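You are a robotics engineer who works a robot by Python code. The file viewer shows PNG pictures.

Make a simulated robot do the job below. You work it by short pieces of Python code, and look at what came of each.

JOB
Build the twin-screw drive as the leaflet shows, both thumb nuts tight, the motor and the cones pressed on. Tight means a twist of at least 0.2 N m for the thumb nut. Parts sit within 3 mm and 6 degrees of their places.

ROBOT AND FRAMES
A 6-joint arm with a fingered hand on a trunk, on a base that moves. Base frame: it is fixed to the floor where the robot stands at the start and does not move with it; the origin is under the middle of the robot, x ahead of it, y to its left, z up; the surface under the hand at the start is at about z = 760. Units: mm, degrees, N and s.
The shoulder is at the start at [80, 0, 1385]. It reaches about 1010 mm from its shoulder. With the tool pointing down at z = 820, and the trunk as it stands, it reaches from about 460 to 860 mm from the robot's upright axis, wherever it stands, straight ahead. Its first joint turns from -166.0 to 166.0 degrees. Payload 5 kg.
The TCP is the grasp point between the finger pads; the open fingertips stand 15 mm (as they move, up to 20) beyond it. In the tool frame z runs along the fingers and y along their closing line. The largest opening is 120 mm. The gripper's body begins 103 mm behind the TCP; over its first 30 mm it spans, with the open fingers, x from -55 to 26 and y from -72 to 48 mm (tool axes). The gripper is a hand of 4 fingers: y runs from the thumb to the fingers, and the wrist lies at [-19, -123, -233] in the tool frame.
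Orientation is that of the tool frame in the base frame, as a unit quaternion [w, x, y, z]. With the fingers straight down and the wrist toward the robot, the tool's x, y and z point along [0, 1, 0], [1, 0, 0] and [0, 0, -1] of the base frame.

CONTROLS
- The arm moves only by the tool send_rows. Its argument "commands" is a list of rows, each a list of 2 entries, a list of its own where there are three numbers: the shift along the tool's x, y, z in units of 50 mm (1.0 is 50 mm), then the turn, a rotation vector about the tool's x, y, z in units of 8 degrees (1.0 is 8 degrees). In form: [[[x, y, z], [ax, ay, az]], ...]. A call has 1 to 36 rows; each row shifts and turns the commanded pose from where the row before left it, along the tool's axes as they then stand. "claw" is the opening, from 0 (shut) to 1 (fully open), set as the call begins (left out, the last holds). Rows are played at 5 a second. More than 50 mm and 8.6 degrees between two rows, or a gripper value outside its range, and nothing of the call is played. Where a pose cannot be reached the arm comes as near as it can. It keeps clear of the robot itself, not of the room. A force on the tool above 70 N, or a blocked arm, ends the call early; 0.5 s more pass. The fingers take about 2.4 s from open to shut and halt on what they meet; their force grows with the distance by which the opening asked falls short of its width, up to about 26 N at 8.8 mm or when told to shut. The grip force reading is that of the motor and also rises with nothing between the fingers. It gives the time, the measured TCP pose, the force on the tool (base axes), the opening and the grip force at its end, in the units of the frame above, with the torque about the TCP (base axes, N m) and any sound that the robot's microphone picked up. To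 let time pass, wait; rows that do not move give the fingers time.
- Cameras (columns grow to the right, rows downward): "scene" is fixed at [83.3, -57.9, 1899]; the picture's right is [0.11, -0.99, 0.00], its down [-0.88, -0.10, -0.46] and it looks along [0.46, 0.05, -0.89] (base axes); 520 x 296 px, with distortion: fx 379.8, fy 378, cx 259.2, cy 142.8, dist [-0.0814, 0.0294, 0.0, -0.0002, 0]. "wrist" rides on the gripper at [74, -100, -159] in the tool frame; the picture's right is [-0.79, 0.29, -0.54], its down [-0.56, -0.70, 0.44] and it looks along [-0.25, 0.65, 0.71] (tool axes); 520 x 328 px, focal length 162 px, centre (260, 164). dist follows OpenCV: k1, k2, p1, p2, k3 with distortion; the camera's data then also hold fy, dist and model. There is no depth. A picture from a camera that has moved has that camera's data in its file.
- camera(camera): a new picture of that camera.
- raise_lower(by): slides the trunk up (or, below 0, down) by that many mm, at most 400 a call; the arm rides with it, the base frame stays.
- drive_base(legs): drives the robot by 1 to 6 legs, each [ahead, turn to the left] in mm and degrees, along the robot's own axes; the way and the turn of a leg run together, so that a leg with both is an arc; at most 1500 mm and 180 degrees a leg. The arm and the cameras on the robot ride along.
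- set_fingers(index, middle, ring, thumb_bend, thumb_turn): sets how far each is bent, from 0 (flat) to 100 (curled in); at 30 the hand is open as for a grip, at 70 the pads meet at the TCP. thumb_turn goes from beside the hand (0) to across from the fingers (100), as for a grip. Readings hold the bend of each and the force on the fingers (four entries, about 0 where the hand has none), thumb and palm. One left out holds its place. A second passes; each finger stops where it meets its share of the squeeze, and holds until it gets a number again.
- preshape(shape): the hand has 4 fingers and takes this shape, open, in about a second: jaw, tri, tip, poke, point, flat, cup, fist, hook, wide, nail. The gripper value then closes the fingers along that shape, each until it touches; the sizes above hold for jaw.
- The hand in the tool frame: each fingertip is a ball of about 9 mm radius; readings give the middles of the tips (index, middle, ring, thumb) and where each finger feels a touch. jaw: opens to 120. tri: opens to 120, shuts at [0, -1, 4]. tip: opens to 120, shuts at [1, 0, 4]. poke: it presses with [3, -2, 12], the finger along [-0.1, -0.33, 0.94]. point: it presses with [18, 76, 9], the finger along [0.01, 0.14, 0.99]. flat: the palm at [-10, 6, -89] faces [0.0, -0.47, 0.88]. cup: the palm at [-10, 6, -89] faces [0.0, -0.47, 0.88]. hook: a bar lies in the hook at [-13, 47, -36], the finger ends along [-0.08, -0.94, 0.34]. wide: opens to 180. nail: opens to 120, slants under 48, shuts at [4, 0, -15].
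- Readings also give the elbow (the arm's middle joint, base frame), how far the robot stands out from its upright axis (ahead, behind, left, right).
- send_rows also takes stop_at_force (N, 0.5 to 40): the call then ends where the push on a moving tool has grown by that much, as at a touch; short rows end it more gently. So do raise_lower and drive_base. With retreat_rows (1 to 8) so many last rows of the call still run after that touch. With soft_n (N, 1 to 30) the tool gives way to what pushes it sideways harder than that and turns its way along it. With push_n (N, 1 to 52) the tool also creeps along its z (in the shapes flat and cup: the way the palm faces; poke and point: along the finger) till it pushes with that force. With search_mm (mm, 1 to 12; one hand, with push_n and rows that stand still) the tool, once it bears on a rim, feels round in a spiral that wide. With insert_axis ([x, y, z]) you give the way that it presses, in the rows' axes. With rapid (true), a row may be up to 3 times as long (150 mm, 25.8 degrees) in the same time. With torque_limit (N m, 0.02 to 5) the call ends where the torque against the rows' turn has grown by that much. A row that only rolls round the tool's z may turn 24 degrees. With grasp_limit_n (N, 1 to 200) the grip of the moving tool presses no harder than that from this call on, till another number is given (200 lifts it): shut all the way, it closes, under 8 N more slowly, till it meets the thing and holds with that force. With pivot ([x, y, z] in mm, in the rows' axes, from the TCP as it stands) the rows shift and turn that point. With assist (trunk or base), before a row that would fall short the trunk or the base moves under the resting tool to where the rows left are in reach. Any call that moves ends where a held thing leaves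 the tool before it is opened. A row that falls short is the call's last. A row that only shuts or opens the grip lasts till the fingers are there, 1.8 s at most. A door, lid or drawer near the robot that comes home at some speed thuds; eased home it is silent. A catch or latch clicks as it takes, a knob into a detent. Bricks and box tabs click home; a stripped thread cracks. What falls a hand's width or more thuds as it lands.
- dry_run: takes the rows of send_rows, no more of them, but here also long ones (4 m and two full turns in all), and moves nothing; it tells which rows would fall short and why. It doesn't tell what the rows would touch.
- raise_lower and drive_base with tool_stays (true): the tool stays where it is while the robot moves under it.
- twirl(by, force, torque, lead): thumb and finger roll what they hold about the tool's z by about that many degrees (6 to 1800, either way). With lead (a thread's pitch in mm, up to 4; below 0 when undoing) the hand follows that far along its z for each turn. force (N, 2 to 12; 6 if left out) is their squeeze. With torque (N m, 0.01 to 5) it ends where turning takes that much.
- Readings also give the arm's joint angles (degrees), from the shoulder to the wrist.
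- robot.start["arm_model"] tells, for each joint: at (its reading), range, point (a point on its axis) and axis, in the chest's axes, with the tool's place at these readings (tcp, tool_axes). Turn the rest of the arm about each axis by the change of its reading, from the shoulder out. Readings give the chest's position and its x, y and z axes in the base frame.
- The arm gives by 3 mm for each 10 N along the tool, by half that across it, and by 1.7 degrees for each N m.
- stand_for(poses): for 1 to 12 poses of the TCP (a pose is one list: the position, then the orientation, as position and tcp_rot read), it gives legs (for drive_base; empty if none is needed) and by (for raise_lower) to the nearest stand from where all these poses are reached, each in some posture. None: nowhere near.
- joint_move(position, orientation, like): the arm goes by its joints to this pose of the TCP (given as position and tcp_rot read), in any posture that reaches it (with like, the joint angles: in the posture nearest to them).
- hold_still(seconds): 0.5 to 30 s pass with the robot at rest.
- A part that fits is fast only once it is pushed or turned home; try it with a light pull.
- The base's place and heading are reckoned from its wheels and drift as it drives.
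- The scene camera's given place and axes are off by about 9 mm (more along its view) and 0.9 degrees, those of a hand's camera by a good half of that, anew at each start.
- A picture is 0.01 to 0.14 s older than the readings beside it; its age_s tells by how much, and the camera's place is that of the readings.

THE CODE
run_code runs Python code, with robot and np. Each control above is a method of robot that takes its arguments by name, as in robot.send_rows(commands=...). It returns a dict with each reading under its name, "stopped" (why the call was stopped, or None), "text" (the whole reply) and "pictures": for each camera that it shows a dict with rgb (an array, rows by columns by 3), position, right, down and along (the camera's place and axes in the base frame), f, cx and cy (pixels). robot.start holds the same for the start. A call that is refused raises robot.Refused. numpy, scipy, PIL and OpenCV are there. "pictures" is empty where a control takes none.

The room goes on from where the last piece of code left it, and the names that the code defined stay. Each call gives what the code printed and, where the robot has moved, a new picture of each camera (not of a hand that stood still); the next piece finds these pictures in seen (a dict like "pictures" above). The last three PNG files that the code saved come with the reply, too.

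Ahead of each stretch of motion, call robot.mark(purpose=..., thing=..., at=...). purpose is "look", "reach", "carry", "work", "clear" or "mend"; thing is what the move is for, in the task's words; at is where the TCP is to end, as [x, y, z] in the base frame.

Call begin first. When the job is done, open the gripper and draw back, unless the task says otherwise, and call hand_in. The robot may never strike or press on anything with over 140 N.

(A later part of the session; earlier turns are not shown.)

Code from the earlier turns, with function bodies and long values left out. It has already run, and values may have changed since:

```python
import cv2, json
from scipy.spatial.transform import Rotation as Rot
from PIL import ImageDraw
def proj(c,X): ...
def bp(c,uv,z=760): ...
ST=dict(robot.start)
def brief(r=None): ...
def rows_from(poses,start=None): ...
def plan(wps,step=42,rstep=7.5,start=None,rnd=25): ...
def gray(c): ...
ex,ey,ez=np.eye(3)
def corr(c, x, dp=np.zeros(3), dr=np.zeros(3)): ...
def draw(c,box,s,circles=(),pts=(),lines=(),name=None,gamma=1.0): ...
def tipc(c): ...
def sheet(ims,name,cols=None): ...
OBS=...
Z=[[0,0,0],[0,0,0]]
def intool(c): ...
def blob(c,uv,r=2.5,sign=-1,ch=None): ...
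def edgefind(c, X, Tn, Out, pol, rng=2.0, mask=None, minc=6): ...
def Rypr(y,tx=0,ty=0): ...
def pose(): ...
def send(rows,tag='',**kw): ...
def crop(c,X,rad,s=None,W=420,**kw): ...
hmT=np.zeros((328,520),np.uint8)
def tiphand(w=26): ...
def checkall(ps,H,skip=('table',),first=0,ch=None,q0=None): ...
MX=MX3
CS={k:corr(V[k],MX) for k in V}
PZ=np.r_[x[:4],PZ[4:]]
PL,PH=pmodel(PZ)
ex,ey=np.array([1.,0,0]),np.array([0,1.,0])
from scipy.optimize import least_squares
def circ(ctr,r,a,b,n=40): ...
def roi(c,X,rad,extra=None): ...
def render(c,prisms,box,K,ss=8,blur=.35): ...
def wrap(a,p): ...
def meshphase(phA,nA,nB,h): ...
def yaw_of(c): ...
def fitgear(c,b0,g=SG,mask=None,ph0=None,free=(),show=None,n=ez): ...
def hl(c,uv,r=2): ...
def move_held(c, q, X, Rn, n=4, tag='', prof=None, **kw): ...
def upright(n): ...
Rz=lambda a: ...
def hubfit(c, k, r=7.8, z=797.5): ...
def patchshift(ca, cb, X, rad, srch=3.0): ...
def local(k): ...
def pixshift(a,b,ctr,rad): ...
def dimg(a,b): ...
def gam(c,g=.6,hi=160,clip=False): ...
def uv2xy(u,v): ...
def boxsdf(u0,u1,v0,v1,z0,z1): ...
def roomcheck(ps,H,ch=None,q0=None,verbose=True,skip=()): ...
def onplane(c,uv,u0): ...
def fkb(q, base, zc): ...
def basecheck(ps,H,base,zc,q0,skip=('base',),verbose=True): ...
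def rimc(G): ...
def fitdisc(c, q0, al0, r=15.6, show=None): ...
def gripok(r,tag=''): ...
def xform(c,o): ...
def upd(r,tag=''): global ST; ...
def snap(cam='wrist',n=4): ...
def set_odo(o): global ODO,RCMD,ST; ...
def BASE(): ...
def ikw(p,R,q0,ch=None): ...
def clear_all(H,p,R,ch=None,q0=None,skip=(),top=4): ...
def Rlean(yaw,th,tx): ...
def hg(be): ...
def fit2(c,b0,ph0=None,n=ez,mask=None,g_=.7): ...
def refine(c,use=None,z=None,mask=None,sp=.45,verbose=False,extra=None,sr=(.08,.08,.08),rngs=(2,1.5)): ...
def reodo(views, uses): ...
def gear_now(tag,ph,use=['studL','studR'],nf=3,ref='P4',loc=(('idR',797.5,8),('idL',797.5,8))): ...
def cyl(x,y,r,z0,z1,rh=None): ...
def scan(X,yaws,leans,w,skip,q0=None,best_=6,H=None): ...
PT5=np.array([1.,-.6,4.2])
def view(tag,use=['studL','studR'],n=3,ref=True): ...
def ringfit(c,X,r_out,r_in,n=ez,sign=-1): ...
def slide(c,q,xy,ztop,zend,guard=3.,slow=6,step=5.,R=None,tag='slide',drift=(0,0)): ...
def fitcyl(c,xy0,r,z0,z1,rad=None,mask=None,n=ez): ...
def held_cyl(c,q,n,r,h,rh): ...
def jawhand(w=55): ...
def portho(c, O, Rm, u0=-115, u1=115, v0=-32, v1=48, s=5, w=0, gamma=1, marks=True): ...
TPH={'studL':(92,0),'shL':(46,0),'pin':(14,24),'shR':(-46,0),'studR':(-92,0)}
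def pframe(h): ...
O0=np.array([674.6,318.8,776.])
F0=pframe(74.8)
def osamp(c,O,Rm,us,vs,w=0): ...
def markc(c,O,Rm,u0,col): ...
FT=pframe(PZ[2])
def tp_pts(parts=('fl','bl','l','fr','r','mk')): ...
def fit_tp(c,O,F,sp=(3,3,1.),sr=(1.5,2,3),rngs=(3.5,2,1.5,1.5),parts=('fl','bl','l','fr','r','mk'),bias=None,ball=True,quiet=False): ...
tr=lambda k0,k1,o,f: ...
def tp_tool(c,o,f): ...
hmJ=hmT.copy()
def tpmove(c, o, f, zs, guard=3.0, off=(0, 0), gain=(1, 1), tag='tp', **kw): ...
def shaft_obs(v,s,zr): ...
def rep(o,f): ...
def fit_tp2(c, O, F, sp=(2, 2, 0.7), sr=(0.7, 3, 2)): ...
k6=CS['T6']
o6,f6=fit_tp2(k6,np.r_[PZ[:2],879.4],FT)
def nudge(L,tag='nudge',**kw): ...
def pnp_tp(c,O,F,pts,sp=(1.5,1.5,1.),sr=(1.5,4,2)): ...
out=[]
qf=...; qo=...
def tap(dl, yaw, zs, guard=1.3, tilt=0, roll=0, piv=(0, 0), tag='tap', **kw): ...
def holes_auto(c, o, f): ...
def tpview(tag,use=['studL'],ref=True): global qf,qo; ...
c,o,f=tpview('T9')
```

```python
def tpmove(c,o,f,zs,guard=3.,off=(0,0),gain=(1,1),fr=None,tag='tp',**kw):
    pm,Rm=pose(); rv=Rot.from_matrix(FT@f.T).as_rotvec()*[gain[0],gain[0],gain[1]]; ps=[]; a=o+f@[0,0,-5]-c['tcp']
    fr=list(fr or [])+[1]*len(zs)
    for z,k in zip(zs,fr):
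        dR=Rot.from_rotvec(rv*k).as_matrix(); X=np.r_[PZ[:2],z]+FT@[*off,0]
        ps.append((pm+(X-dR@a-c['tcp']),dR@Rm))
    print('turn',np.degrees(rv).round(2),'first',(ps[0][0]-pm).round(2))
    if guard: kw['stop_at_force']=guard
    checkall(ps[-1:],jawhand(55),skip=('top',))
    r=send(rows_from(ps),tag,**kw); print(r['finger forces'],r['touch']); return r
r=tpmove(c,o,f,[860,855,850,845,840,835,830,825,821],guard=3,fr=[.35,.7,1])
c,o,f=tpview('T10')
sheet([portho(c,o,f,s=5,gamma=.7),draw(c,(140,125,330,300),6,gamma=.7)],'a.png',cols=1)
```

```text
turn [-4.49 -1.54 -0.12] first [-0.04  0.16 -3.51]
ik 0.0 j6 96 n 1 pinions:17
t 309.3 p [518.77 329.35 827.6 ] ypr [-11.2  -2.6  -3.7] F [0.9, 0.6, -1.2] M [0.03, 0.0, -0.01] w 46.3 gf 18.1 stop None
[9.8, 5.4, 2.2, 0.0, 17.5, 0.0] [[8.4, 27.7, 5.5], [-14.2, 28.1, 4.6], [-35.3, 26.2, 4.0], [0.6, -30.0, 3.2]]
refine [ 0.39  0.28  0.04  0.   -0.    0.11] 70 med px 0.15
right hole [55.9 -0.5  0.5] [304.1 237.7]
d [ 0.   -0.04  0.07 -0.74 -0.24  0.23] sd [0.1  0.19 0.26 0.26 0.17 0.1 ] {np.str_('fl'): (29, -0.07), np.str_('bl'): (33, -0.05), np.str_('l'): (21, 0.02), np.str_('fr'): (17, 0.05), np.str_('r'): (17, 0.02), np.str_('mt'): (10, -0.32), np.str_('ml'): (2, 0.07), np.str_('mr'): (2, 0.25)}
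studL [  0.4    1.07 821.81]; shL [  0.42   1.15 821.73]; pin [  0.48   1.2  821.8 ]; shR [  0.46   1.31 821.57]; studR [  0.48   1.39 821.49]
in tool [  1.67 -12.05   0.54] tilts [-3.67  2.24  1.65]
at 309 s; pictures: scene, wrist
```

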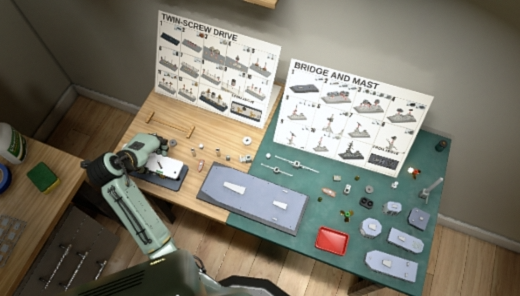

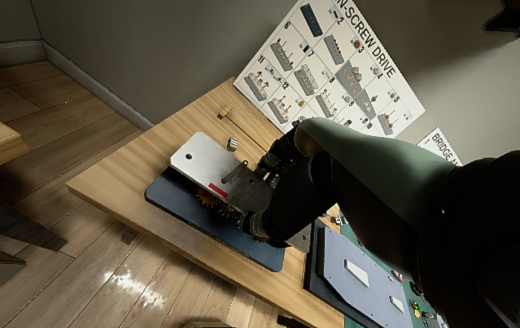

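```python
portho(c,o,f,s=5,gamma=.7).save('a1.png')
draw(c,(140,125,330,300),6,gamma=.6,lines=[[np.r_[PL['shL'],z] for z in (827,874)]],circles=[((*PL[k],z),3,None,(255,255,0,200)) for k,z in (('studL',800),('studR',800),('shL',873))],name='b1.png')
```

```text
at 309 s; pictures: a1.png, b1.png
```

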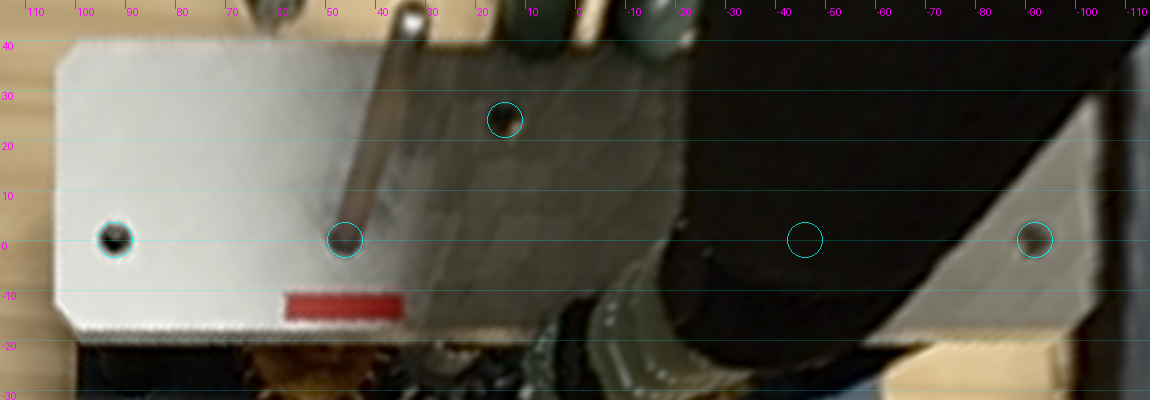

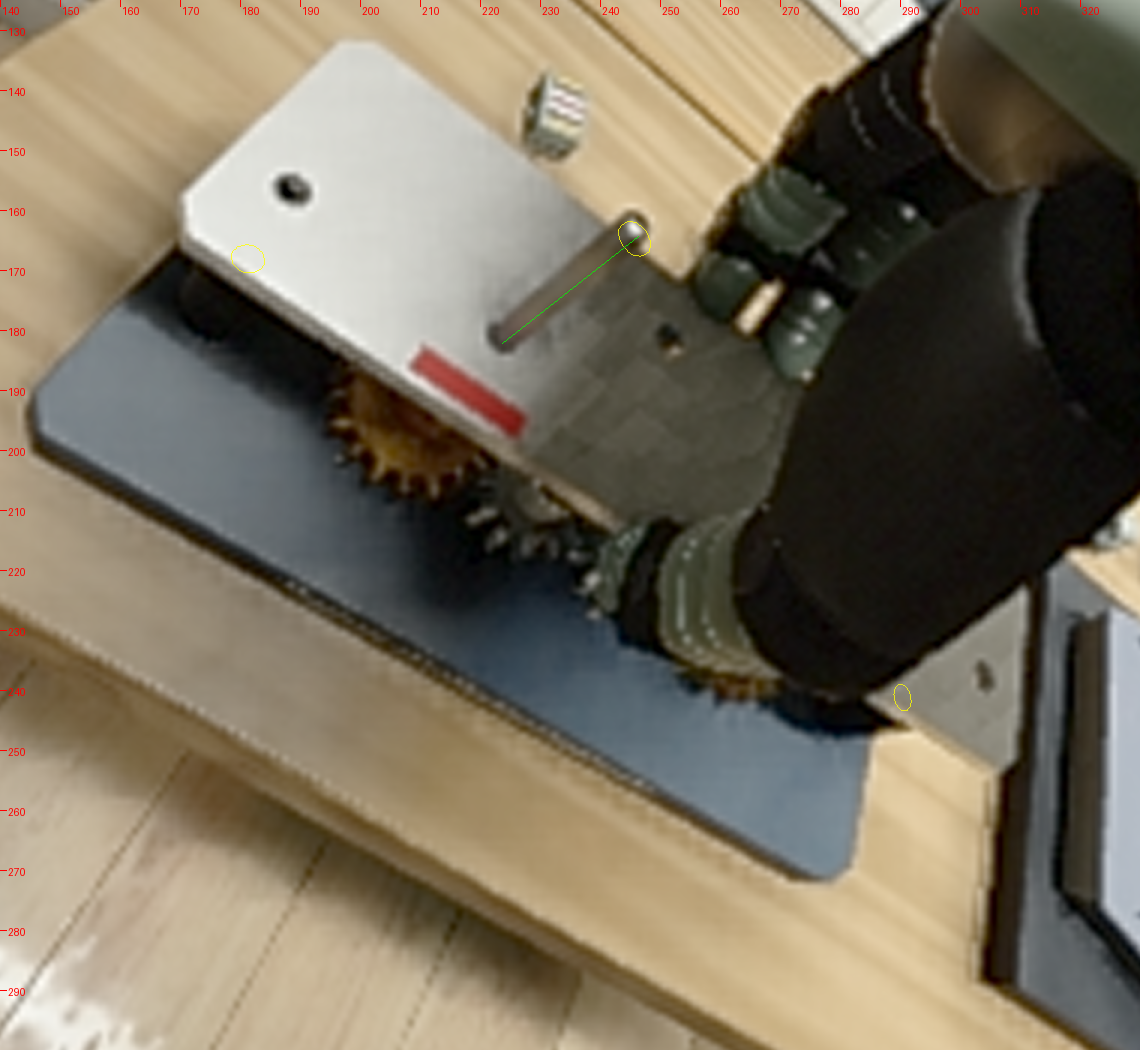

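```python
r=tpmove(c,o,f,[820,818,816,814,812,810,807,804,801,799,797.5],guard=2.5,off=(.15,.35),gain=(.5,.8))
c,o,f=tpview('T11')
portho(c,o,f,s=5,gamma=.7).save('a1.png')
draw(c,(140,125,330,300),6,gamma=.6,name='b1.png')
```

```text
turn [-0.01  0.14 -0.09] first [-0.91 -0.1  -1.68]
ik 0.0 j6 93 n 1 teethR:7
t 312.1 p [516.39 328.01 807.5 ] ypr [-11.1  -2.5  -3.7] F [0.3, 0.4, -0.1] M [0.01, 0.01, -0.04] w 45.8 gf 17.2 stop stopped in row 11: the force on the tool changed by as much as was asked; the commanded pose now lies on the row's line, as far along as the tool got
[9.7, 5.5, 1.6, 0.0, 16.3, 0.1] [[8.3, 28.1, 5.3], [-14.3, 27.5, 5.5], [-34.8, 26.6, 4.2], [-0.1, -30.4, 4.2]]
refine [ 0.43  1.26  0.35  0.    0.   -0.06] 58 med px 0.1
right hole [21.8  5.2 -0.5] [307.3 237.8]
d [-0.39 -0.06 -0.47 -0.05  1.31  0.81] sd [0.11 0.19 0.27 0.27 0.18 0.11] {np.str_('fl'): (31, -0.08), np.str_('bl'): (31, 0.02), np.str_('l'): (21, 0.0), np.str_('fr'): (17, 0.05), np.str_('r'): (13, 0.05), np.str_('mt'): (10, -0.32), np.str_('ml'): (2, 0.1), np.str_('mr'): (2, 0.34)}
studL [ -0.18  -1.14 800.88]; shL [ -0.15  -1.04 800.76]; pin [ -0.07  -0.98 800.82]; shR [ -0.09  -0.86 800.52]; studR [ -0.07  -0.76 800.4 ]
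in tool [  1.58 -12.63   0.61] tilts [-3.62  2.19  1.65]
at 312 s; pictures: scene, wrist, a1.png, b1.png
```

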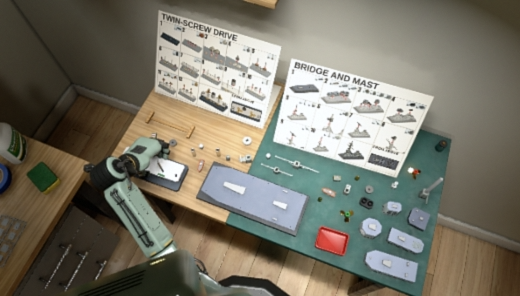

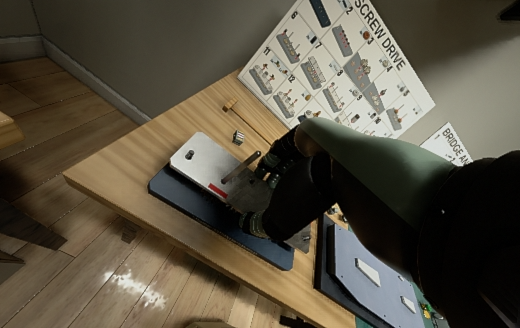

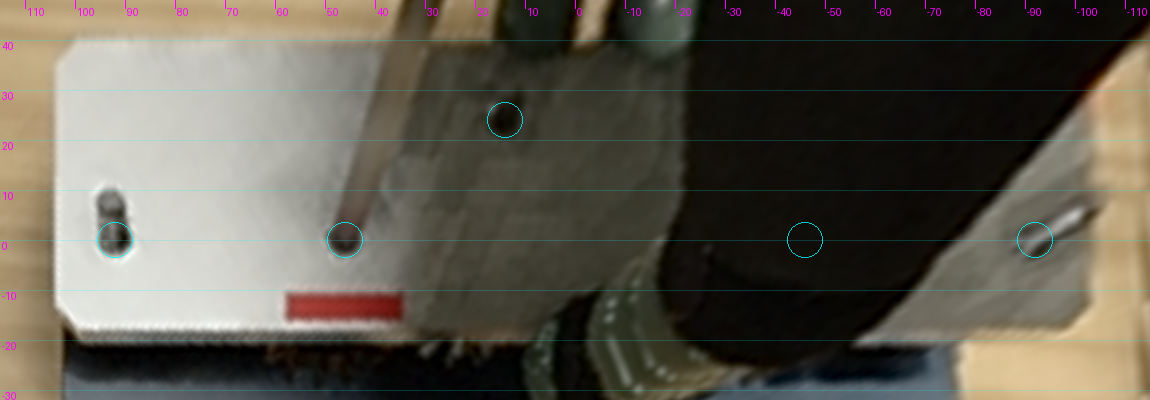

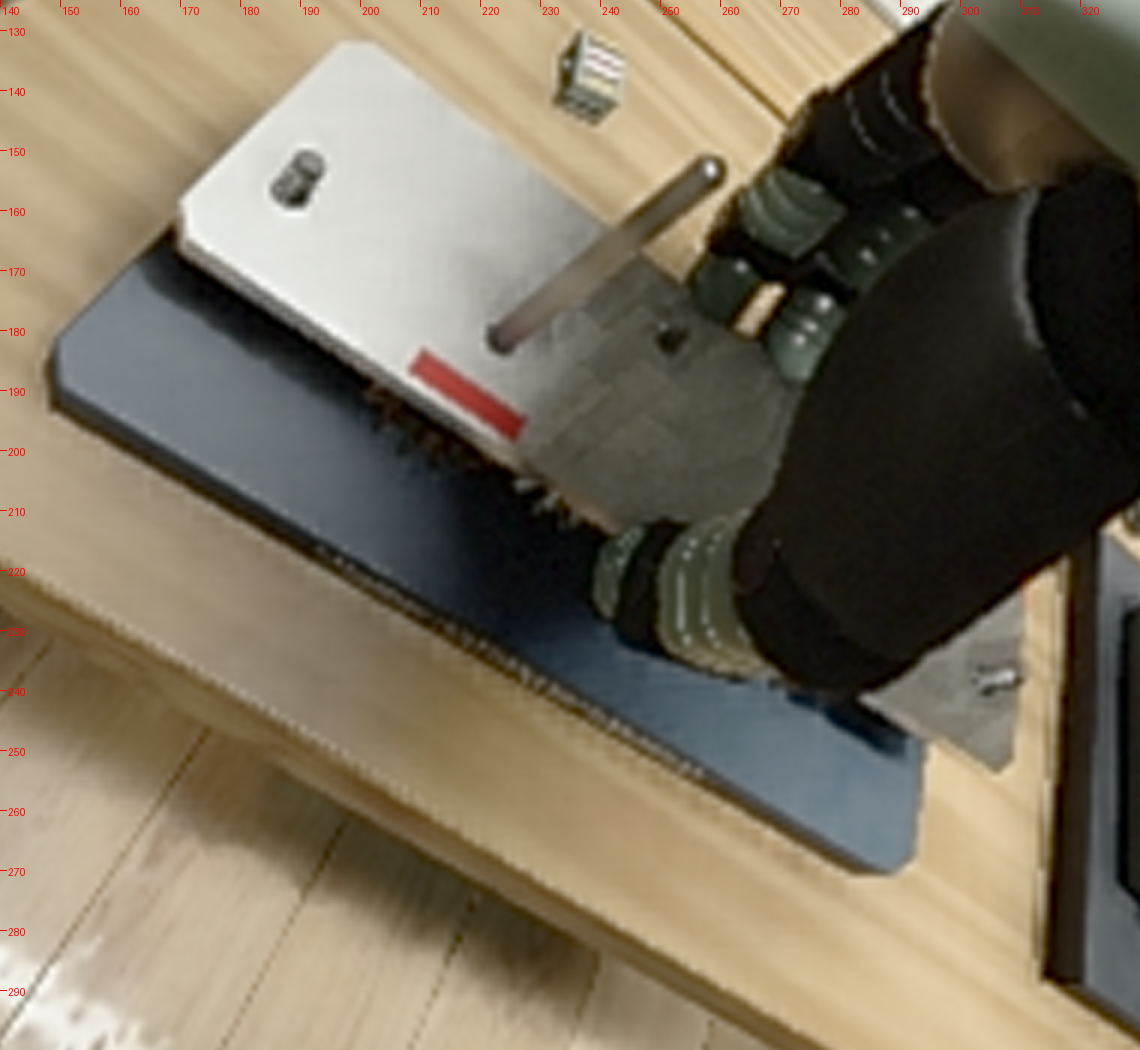

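```python
N1=np.array([614.8,288.7]); L=[]
for k,v in CS.items():
    if 'dist' in v or 'position' not in v: continue
    X=np.r_[N1,766]; u=proj(v,X)
    if (u>15).all() and u[0]<505 and u[1]<313 and hmT[int(u[1]),int(u[0])]==0: L.append((round(float(np.linalg.norm(X-v['position']))),k))
L.sort(); print(L[:14])
ims=[]
for _,k in L[:8]+[(0,'T3'),(0,'T4'),(0,'G12'),(0,'K4')]:
    I=crop(CS[k],(*N1,766),17,W=290,gamma=.65,circles=[((*N1,z),13,None,(0,255,255,90)) for z in (760,771.6)]); ImageDraw.Draw(I).text((200,275),k,fill=(255,255,0)); ims.append(I)
sheet(ims,'a.png',cols=4)
```

```text
[(98, 'M16'), (99, 'M17'), (195, 'E'), (214, 'D'), (215, 'L1'), (216, 'T2'), (216, 'T3'), (241, 'T4'), (263, 'P3'), (264, 'C'), (273, 'G2'), (273, 'G3'), (275, 'P2'), (275, 'S')]
at 312 s; pictures: a.png
```

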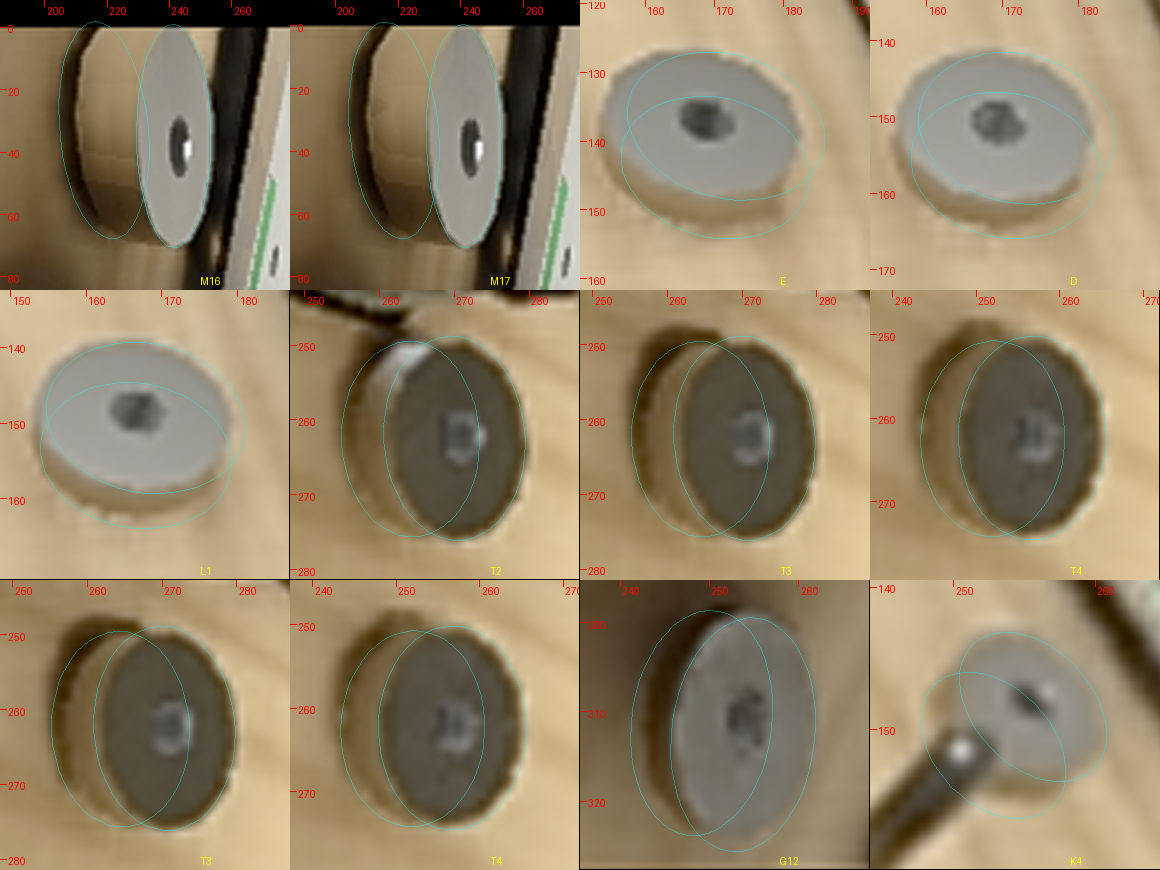

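```python
def tpoly(m=0): return [ (np.r_[PZ[:2],0]+FT@[a,b,0])[:2] for a,b in ((104,-18),(104,40),(-104,40),(-104,-18))]
top_old=OBS.pop('top'); OBS['tp']=(tpoly(),804.5)
OBS['batL']=([(O0+F0@[a,b,0])[:2] for a,b in ((84,-22),(84,44),(70,44),(70,-22))],772); OBS['batR']=([(O0+F0@[a,b,0])[:2] for a,b in ((-84,-22),(-84,44),(-70,44),(-70,-22))],772)
p,R=pose(); Rn=Rypr(10)
hov=np.array([620,289,832.])
wps=[(p+[0,0,32],R),(np.array([570,316,845.]),Rypr(-5)),(hov,Rn)]
ps=plan(wps,24,7,rnd=15)
checkall(ps,jawhand(72),skip=('table',))
print(clear_all(jawhand(120),hov+[0,0,-8],Rn)[0],clear_all(tiphand(120),hov+[0,0,-8],Rn)[0],clear_all(tiphand(40),np.r_[N1,773.7],Rn,skip=('nut1',))[:2])
robot.mark(purpose='clear',thing='top plate',at=(p+[0,0,32]).round().tolist())
r=send([Z],'open',claw=72/120); print(r['finger forces'],r['fingertips'])
c=corr(snap(n=3),MX); c=refine(c,use=[],mask=hmJ,sp=np.array([1.,1.,.6]),sr=(.1,.1,.4),rngs=(2.5,2,1.5)); CS['T12']=c
o,f=fit_tp(c,np.r_[PZ[:2],804.5],FT,sp=(1,1,1),sr=(1,1,1),rngs=(1.2,.9,.9)); rep(o,f)
draw(c,(140,125,330,300),6,gamma=.6,name='b1.png')
```

```text
ik 0.0 j6 97 n 8 tp:9 tp:20 tp:23 sh2:23 sh2:20 tp:23 tp:30 tp:36
[(14.2, 'tp'), (32.7, 'sh2'), (36.5, 'plate'), (39.4, 'g2')] [(14.2, 'tp'), (32.7, 'sh2'), (36.5, 'plate'), (39.4, 'g2')] ([(0.2, 'table'), (16.6, 'plate'), (19.9, 'tp'), (29.5, 'batR')], array([  4.10719425,  15.53345359,   0.        ,  94.00639448,
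       -10.04861808, -73.89208401,  15.87098958]))
t 313.6 p [516.49 328.01 807.6 ] ypr [-11.2  -2.5  -3.6] F [0.7, 0.1, -0.9] M [0.01, 0.0, 0.03] w 70.1 gf 0.1 stop None
[0.0, 0.0, 0.0, 0.0, 0.1, 0.0] [[8.3, 44.0, 5.1], [-15.0, 44.9, 4.2], [-34.4, 45.1, -0.4], [0.5, -46.5, 3.5]]
refine [ 0.32  1.2   0.32  0.    0.   -0.04] 55 med px 0.08
d [-0.09 -0.04  0.58  1.75 -0.16 -0.01] sd [0.11 0.19 0.27 0.25 0.18 0.11] {np.str_('fl'): (32, -0.04), np.str_('bl'): (27, 0.05), np.str_('l'): (21, -0.0), np.str_('fr'): (16, 0.02), np.str_('r'): (16, -0.05), np.str_('mt'): (10, -0.31), np.str_('ml'): (2, 0.33), np.str_('mr'): (2, 0.1)}
studL [ -0.1   -0.19 799.82]; shL [ -0.1   -0.19 799.95]; pin [ -0.11  -0.2  799.3 ]; shR [ -0.1   -0.2  800.21]; studR [ -0.1   -0.2  800.34]
at 314 s; pictures: scene, wrist, b1.png
```

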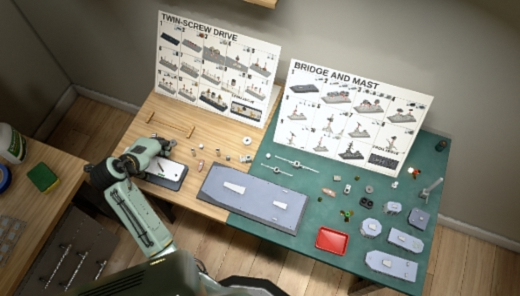

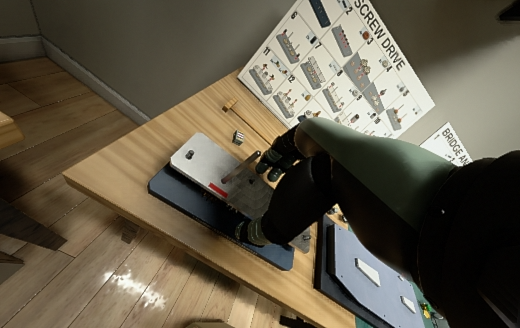

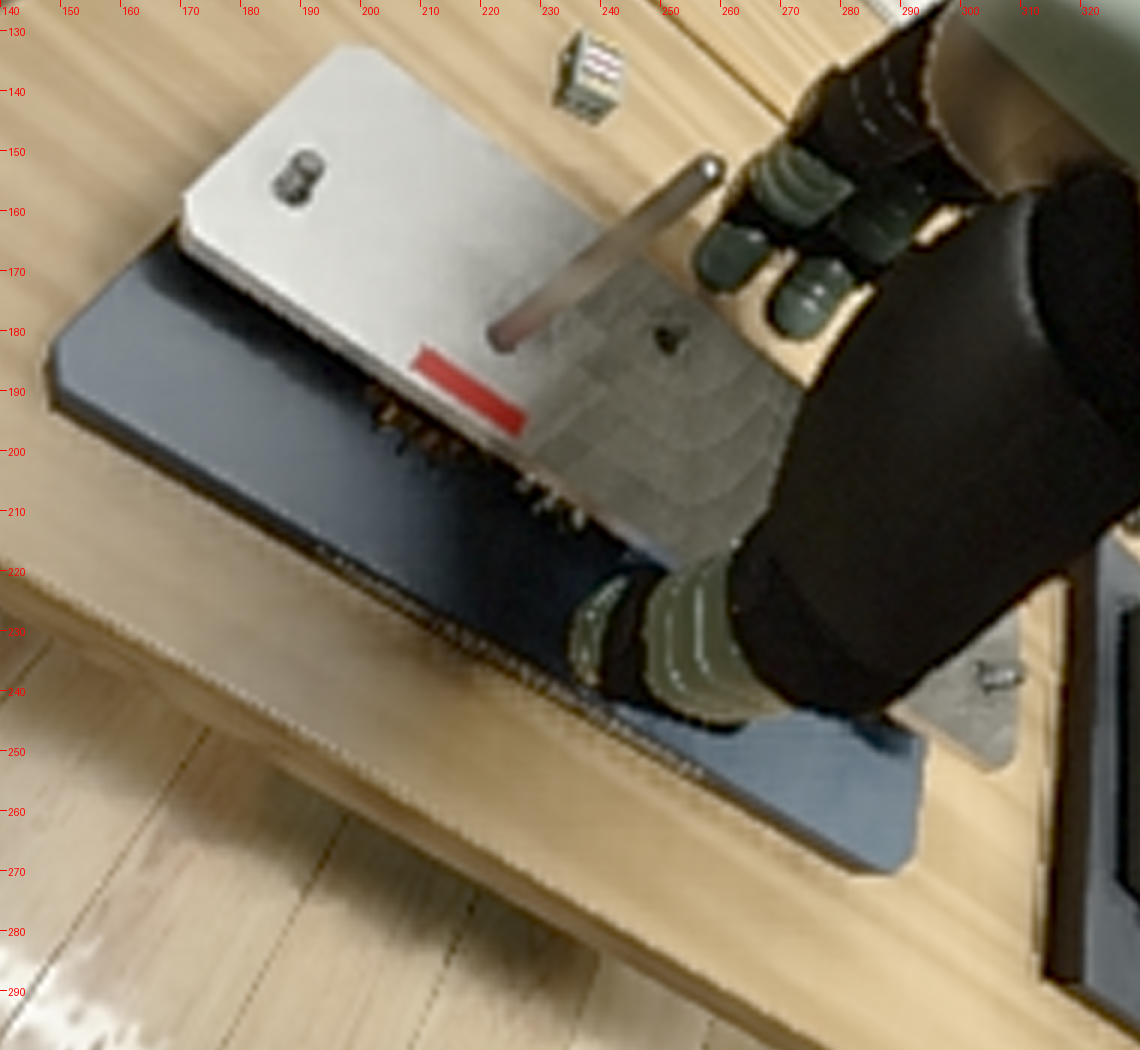

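```python
robot.mark(purpose='reach',thing='thumb nut',at=[615,289,774])
p,R=pose(); ps=plan([(p+[0,0,34],R),(np.array([570,318,848.]),Rypr(-5)),(hov,Rn)],24,7,rnd=15)
r=send(rows_from(ps),'to nut')
r=upd(robot.preshape(shape='tip'),'tip'); brief(r)
c=corr(snap(n=3),MX); CS['U1']=c; print(c['tcp'])
draw(c,(120,130,340,328),5,gamma=.7,circles=[((*N1,z),13) for z in (764,771.6)],name='a.png')
```

```text
t 315.7 p [622.23 289.79 831.7 ] ypr [ 9.9  0.1 -0.1] F [0.4, -0.4, 0.6] M [-0.01, 0.01, 0.0] w 70.2 gf 0.0 stop None
t 316.6 p [621.93 289.99 832.  ] ypr [ 9.7 -0.1 -0.2] F [-0.5, -0.6, -0.5] M [-0.01, -0.03, -0.02] w 113.4 gf 0.0 stop None
[621.53519234 290.4338235  831.81828864]
at 317 s; pictures: scene, wrist, a.png
```

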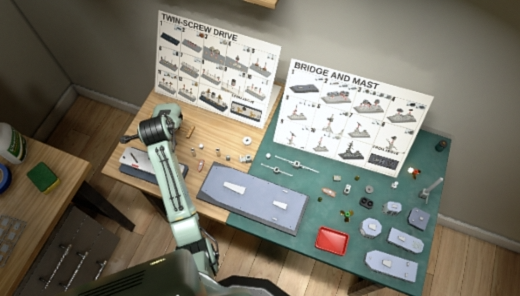

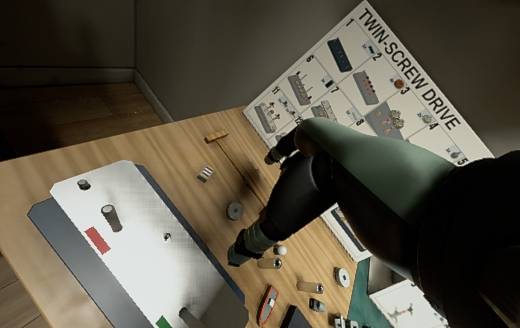

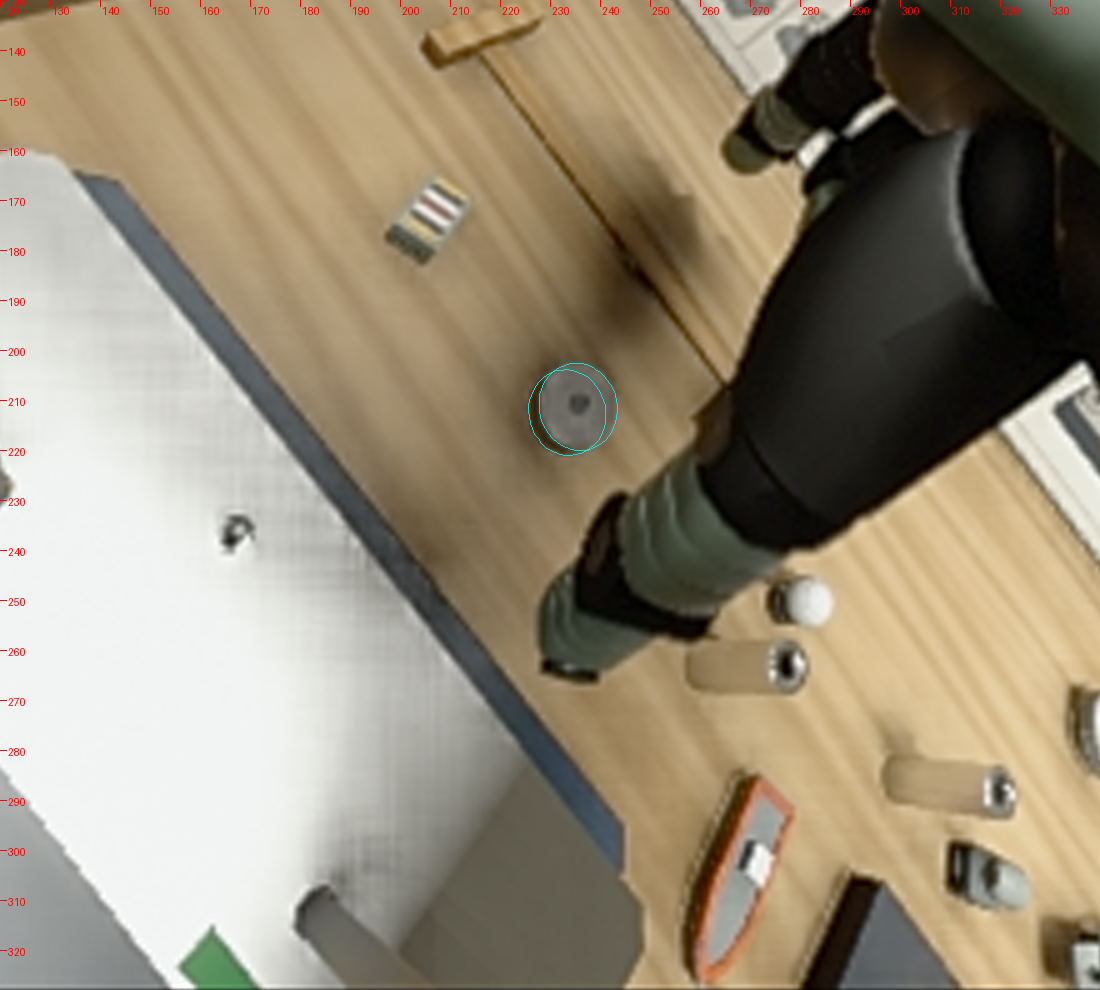

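```python
def circ_fit(c,X,r,n=ez,rng=1.8,mask=None,pol=0,arc=None,minc=4,quiet=False):
    # centre of a circle of known radius and height, from its edge
    X=np.array(X,float); a=ex-n*(ex@n); a/=np.linalg.norm(a); b=np.cross(n,a); t=np.radians(np.arange(0,360,8.) if arc is None else arc)
    E=np.cos(t)[:,None]*a+np.sin(t)[:,None]*b; T=np.cross(n,E); d=np.zeros(2); m=np.zeros((328,520),np.uint8) if mask is None else mask
    for g_ in (rng,1.2,1.):
        u,nn,ok=edgefind(c,X+d[0]*a+d[1]*b+r*E,T,E,pol,rng=g_,mask=m,minc=minc)
        s=least_squares(lambda d:((proj(c,X+d[0]*a+d[1]*b+r*E)-u)*nn).sum(1)[ok],d,loss='cauchy',f_scale=.35); d=s.x
    if not quiet: print('circle',d.round(2),int(ok.sum()),round(float(np.median(abs(s.fun))),2))
    return X+d[0]*a+d[1]*b
Xa=bp(c,blob(c,np.array([235.8,210.6]),r=2.2,sign=-1),771.6); Xb=circ_fit(c,np.r_[N1,771.8],12.8); print(Xa,Xb)
X=np.r_[Xb[:2]*.6+Xa[:2]*.4,770.2]; R=Rypr(10)
d=X-R@PT5-c['tcp']; p,_=pose()
ps=plan([(p+d*[1,1,.45],R),(p+d,R)],13,7,rnd=12)
r=send(rows_from(ps),'down',claw=38/120); print(r['fingertips'])
c=corr(snap(n=3),MX); CS['U2']=c; print(c['tcp'])
Xb=circ_fit(c,np.r_[X[:2],771.8],12.8,arc=np.r_[60:150:6,240:320:6]); print('nut in tool',c['Rt'].T@(Xb-c['tcp']))
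crop(c,Xb,32,W=900,gamma=.6,circles=[(Xb,12.8),(Xb,3.2)]+tipc(c),name='a.png')
```

```text
circle [-0.04  0.13] 41 0.12
[615.46793666 289.07910837 771.6       ] [614.76128521 288.82855361 771.8       ]
t 320.6 p [614.18 286.28 774.  ] ypr [ 9.7 -0.1 -0.1] F [0.3, -0.4, 0.6] M [-0.01, 0.02, 0.03] w 39.4 gf 15.1 stop None
[[3.0, 19.9, 3.3], [-11.7, -3.8, -58.4], [-33.0, -7.9, -67.8], [0.5, -27.1, 2.7]]
[614.47028682 286.6917627  774.37270665]
circle [-2.18 -0.58] 29 0.08
nut in tool [ 1.91272745 -1.30707035  2.5638027 ]
at 321 s; pictures: scene, wrist, a.png
```

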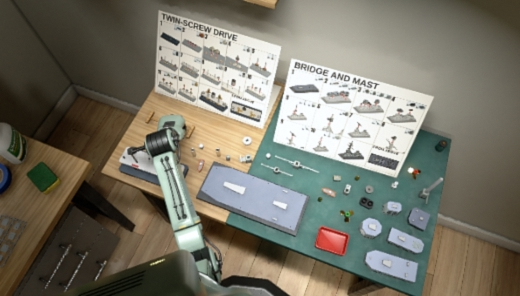

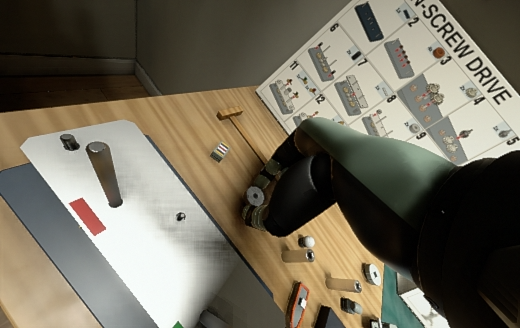

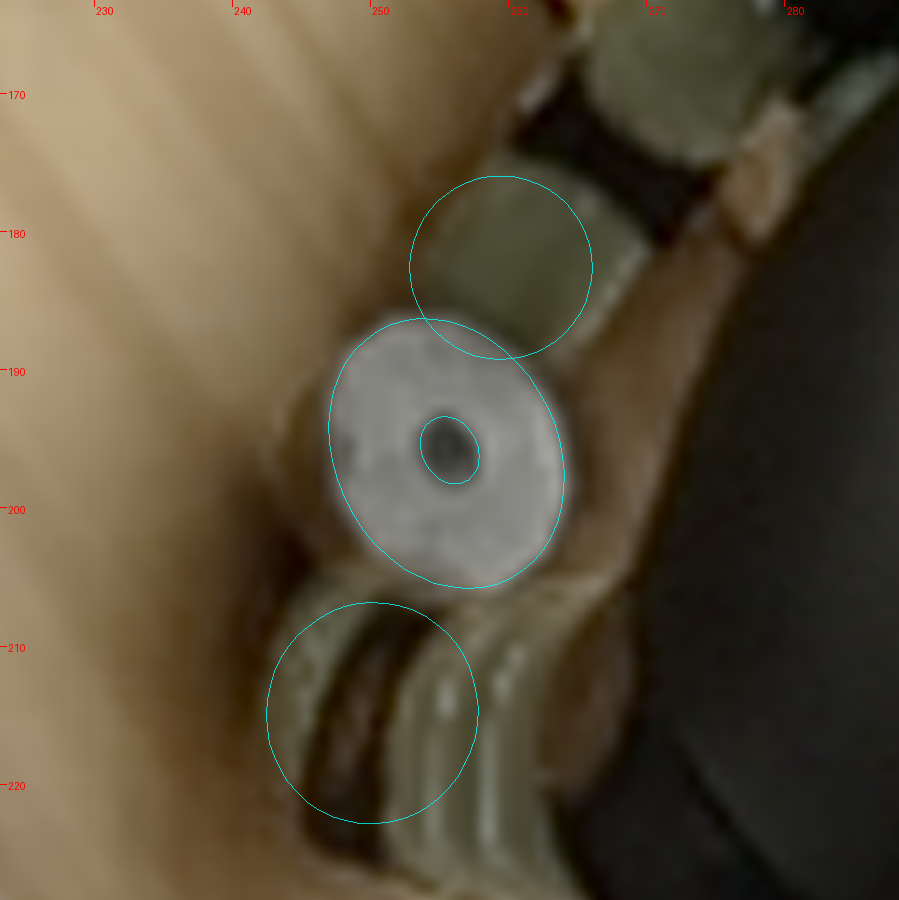

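```python
print(r['text'])
```

```text
time: 320.6
position: [617.6, 278.6, 774.0]
tcp_rot: [0.001, 0.65, 0.76, 0.0]
ft_force: [0.3, -0.4, 0.6]
moment: [-0.01, 0.02, 0.03]
grip_width: 39.4
finger_force: 15.1
shape: tip
bend: [63.0, 94.0, 96.0, 56.0, 100.0]
finger forces: [0.2, 0.0, 0.0, 0.0, 0.7, 0.1]
fingertips: [[3.0, 19.9, 3.3], [-11.7, -3.8, -58.4], [-33.0, -7.9, -67.8], [0.5, -27.1, 2.7]]
touch: [-, -, -, [4.0, -30.2, 15.3]]
joint angles: [4.3, 15.4, 0.0, 94.4, -10.2, -74.1, 15.8]
elbow: [197.7, 102.0, 928.5]
joints allow a turn about the tool's z of: [120.0, -130.0]
trunk travel left (down, up): [-590.0, 250.0]
robot x, y, heading: [-6.8, 0.9, 29.5]
stands out: [736.0, 296.0, 338.0, 338.0]
chest position: [-3.0, -2.9, 1311.4]
chest axes: [[0.8698, 0.4934, 0.0001], [-0.4934, 0.8698, 0.0], [-0.0001, 0.0, 1.0]]
at 321 s; pictures: none, as the robot has not moved
```

```python
p,R=pose()
r=send(rows_from([(p+R@[.8,-.4,-.6],R)]*2)+[Z],'pinch',claw=12/120,grasp_limit_n=10)
print(r['fingertips'],r['finger forces'],r['touch'])
c=corr(snap(n=3),MX); CS['U3']=c; print(c['tcp'])
Xb=circ_fit(c,Xb,12.8,arc=np.r_[60:150:6,240:320:6]); print(Xb,'nut in tool',c['Rt'].T@(Xb-c['tcp']))
crop(c,Xb,32,W=900,gamma=.6,circles=[(Xb,12.8),(Xb,3.2)]+tipc(c),name='a.png')
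```

```text
t 322.0 p [615.08 286.39 775.2 ] ypr [ 9.8 -0.3 -0. ] F [2.0, 0.5, 2.5] M [0.01, -0.04, 0.0] w 20.4 gf 9.5 stop None
[[2.0, 18.4, 5.3], [-11.9, -5.3, -59.0], [-32.5, -8.4, -68.9], [-0.7, -19.6, 3.0]] [10.9, 0.0, 0.0, 0.0, 8.2, 0.0] [[1.9, 14.7, 7.7], None, None, [1.2, -12.3, 3.2]]
[614.81812704 286.66587009 775.19261903]
circle [1.96 0.99] 24 0.12
[614.82977978 289.34024831 771.8       ] nut in tool [2.64084266 0.44675405 3.38929252]
at 322 s; pictures: scene, wrist, a.png
```

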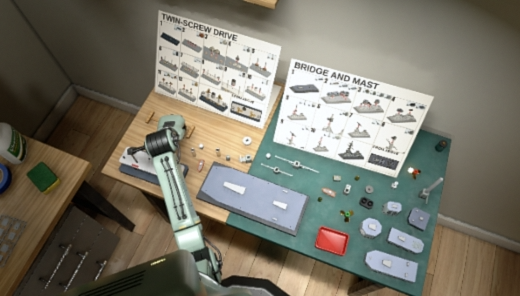

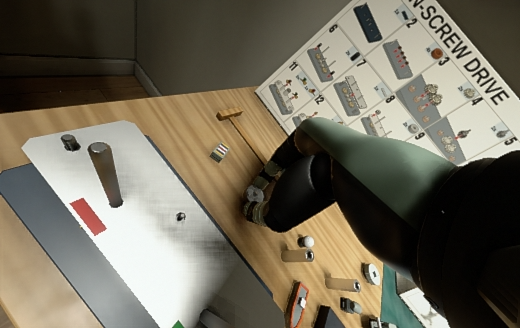

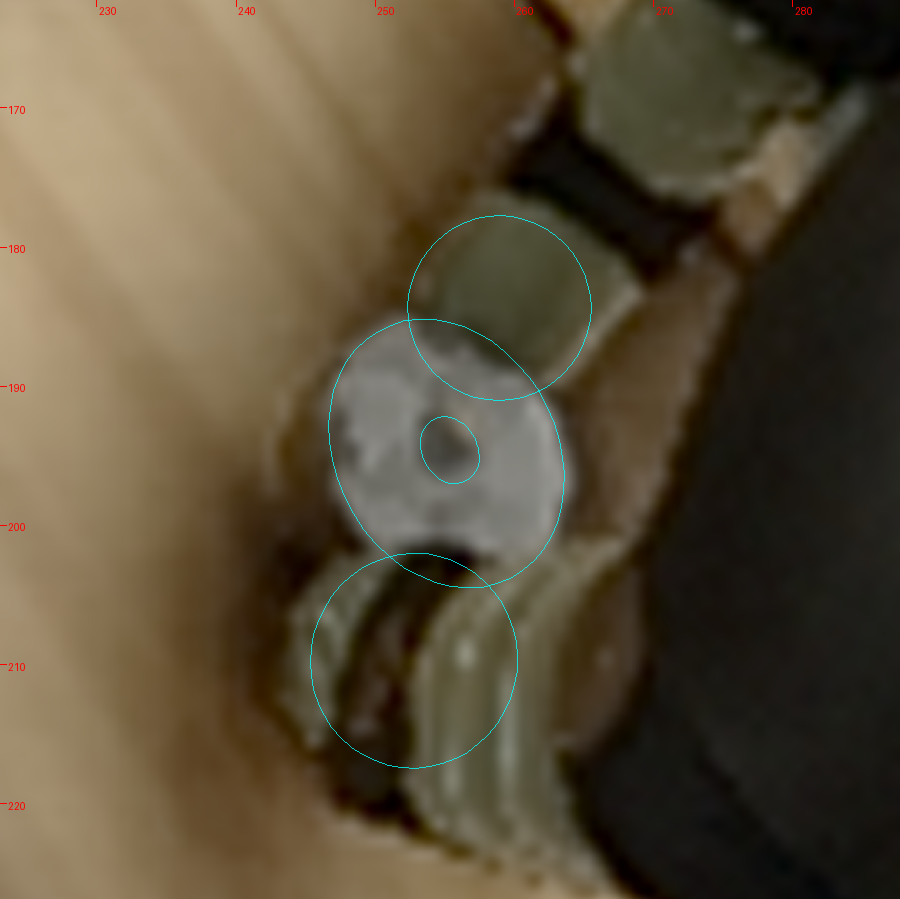

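```python
robot.mark(purpose='carry',thing='thumb nut',at=[486,244,828])
p,R=pose()
r=send(rows_from([(p+[0,0,z],R) for z in (2,6,12,16)]),'lift')
print(r['fingertips'],r['finger forces'],r['touch'])
c=corr(snap(n=3),MX); CS['U4']=c; print(c['tcp'])
k=CS['U3']; qn=k['Rt'].T@(Xb-k['tcp']); Xh=c['tcp']+c['Rt']@qn
sheet([crop(k,Xb,24,W=560,gamma=.6,circles=[(Xb,12.8),(Xb,3.2)]),crop(c,Xh,24,W=560,gamma=.6,circles=[(Xh,12.8),(Xh,3.2)])],'a.png')
```

```text
t 323.3 p [615.28 286.39 790.5 ] ypr [ 9.9 -0.2  0.1] F [-0.3, 0.3, -0.5] M [-0.01, -0.01, 0.0] w 19.8 gf 10.2 stop None
[[1.0, 19.2, 4.8], [-11.2, -4.3, -68.7], [-33.7, -5.6, -76.3], [-0.7, -19.6, 3.0]] [8.8, 0.1, 0.0, 0.0, 8.9, 0.0] [[1.1, 12.9, 4.9], None, None, [-0.4, -12.1, 3.6]]
[615.26962326 287.11716794 790.35835155]
at 323 s; pictures: scene, wrist, a.png
```

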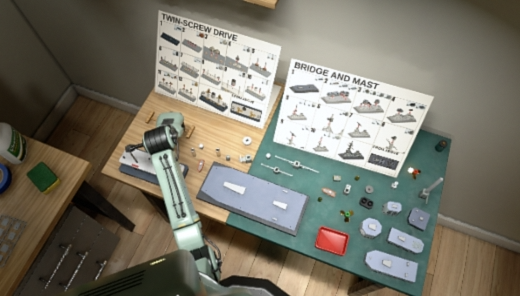

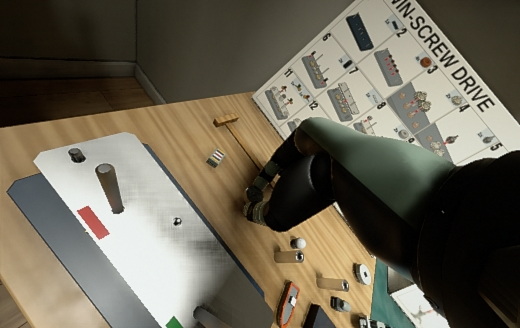

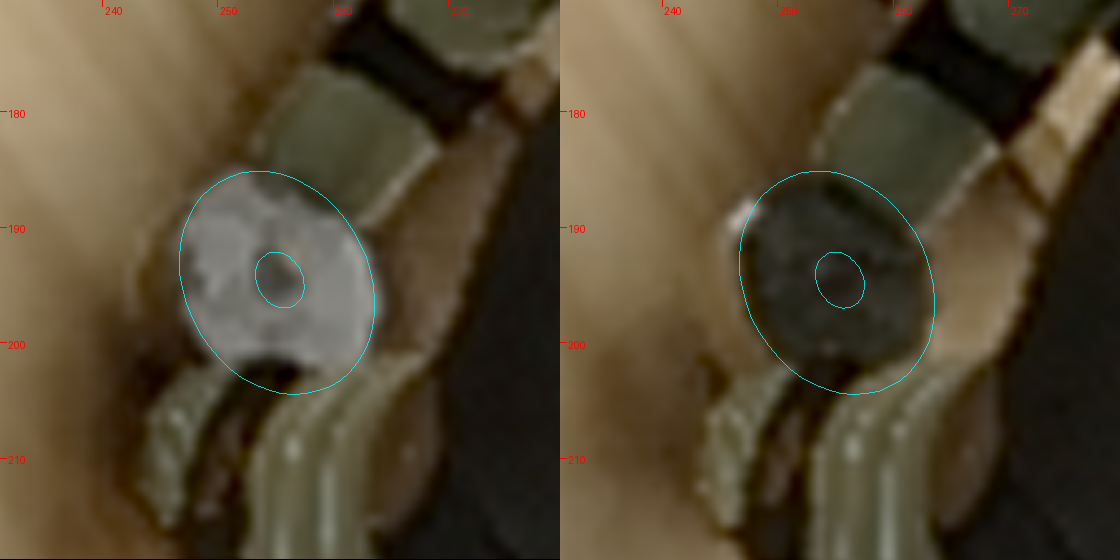

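```python
def nutfit(c,q0,t0=(0,0),r=12.8,arcs=np.r_[-62:63:5,118:243:5],sz=.6,st=(3,15),rngs=(2,1.3,1.),minc=3,gm=.6):
    v=intool(c); v['rgb']=255*(np.clip(np.asarray(c['rgb'],float),0,255)/255)**gm; t=np.radians(arcs); E=np.c_[np.cos(t),np.sin(t),0*t]; T=np.c_[-np.sin(t),np.cos(t),0*t]; d=np.r_[q0,t0]; m=np.zeros((328,520),np.uint8)
    Rr=lambda d:Rot.from_rotvec(np.radians([d[3],d[4],0])).as_matrix()
    for g_ in rngs:
        u,n,ok=edgefind(v,d[:3]+r*E@Rr(d).T,T@Rr(d).T,E@Rr(d).T,0,rng=g_,mask=m,minc=minc)
        def f(d):
            e=((proj(v,d[:3]+r*E@Rr(d).T)-u)*n).sum(1)[ok]/.3
            return np.r_[np.sign(e)*np.sqrt(np.log1p(e*e)),(d[2]-q0[2])/sz,(d[3:]-t0)/st]
        s=least_squares(f,d); d=s.x
    print('nut',d.round(2),'sd',np.sqrt(np.diag(np.linalg.inv(s.jac.T@s.jac))).round(2),int(ok.sum())); return d[:3],Rr(d)[:,2],d
def nutpic(c,q,n,gamma=.45):
    v=intool(c); return crop(v,q,22,W=560,gamma=gamma,circles=[(q,12.8,n),(q,3.2,n),(q+8*n,12.8,n,(255,255,0,120))])
ims=[]
for t,t0 in (('U3',(0,0)),('U4',(0,8))):
    q,n,d=nutfit(CS[t],qn,t0); ims.append(nutpic(CS[t],q,n))
ims.append(crop(intool(c),q,22,W=560,gamma=.45))
sheet(ims,'a.png',cols=2)
```

```text
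nut [ 2.83  0.32  3.26 -0.24 -2.09] sd [0.25 0.41 0.57 1.48 1.39] 44
nut [ 2.54 -0.18  3.47 -0.14  2.2 ] sd [0.25 0.43 0.59 1.44 1.15] 41
at 323 s; pictures: a.png
```

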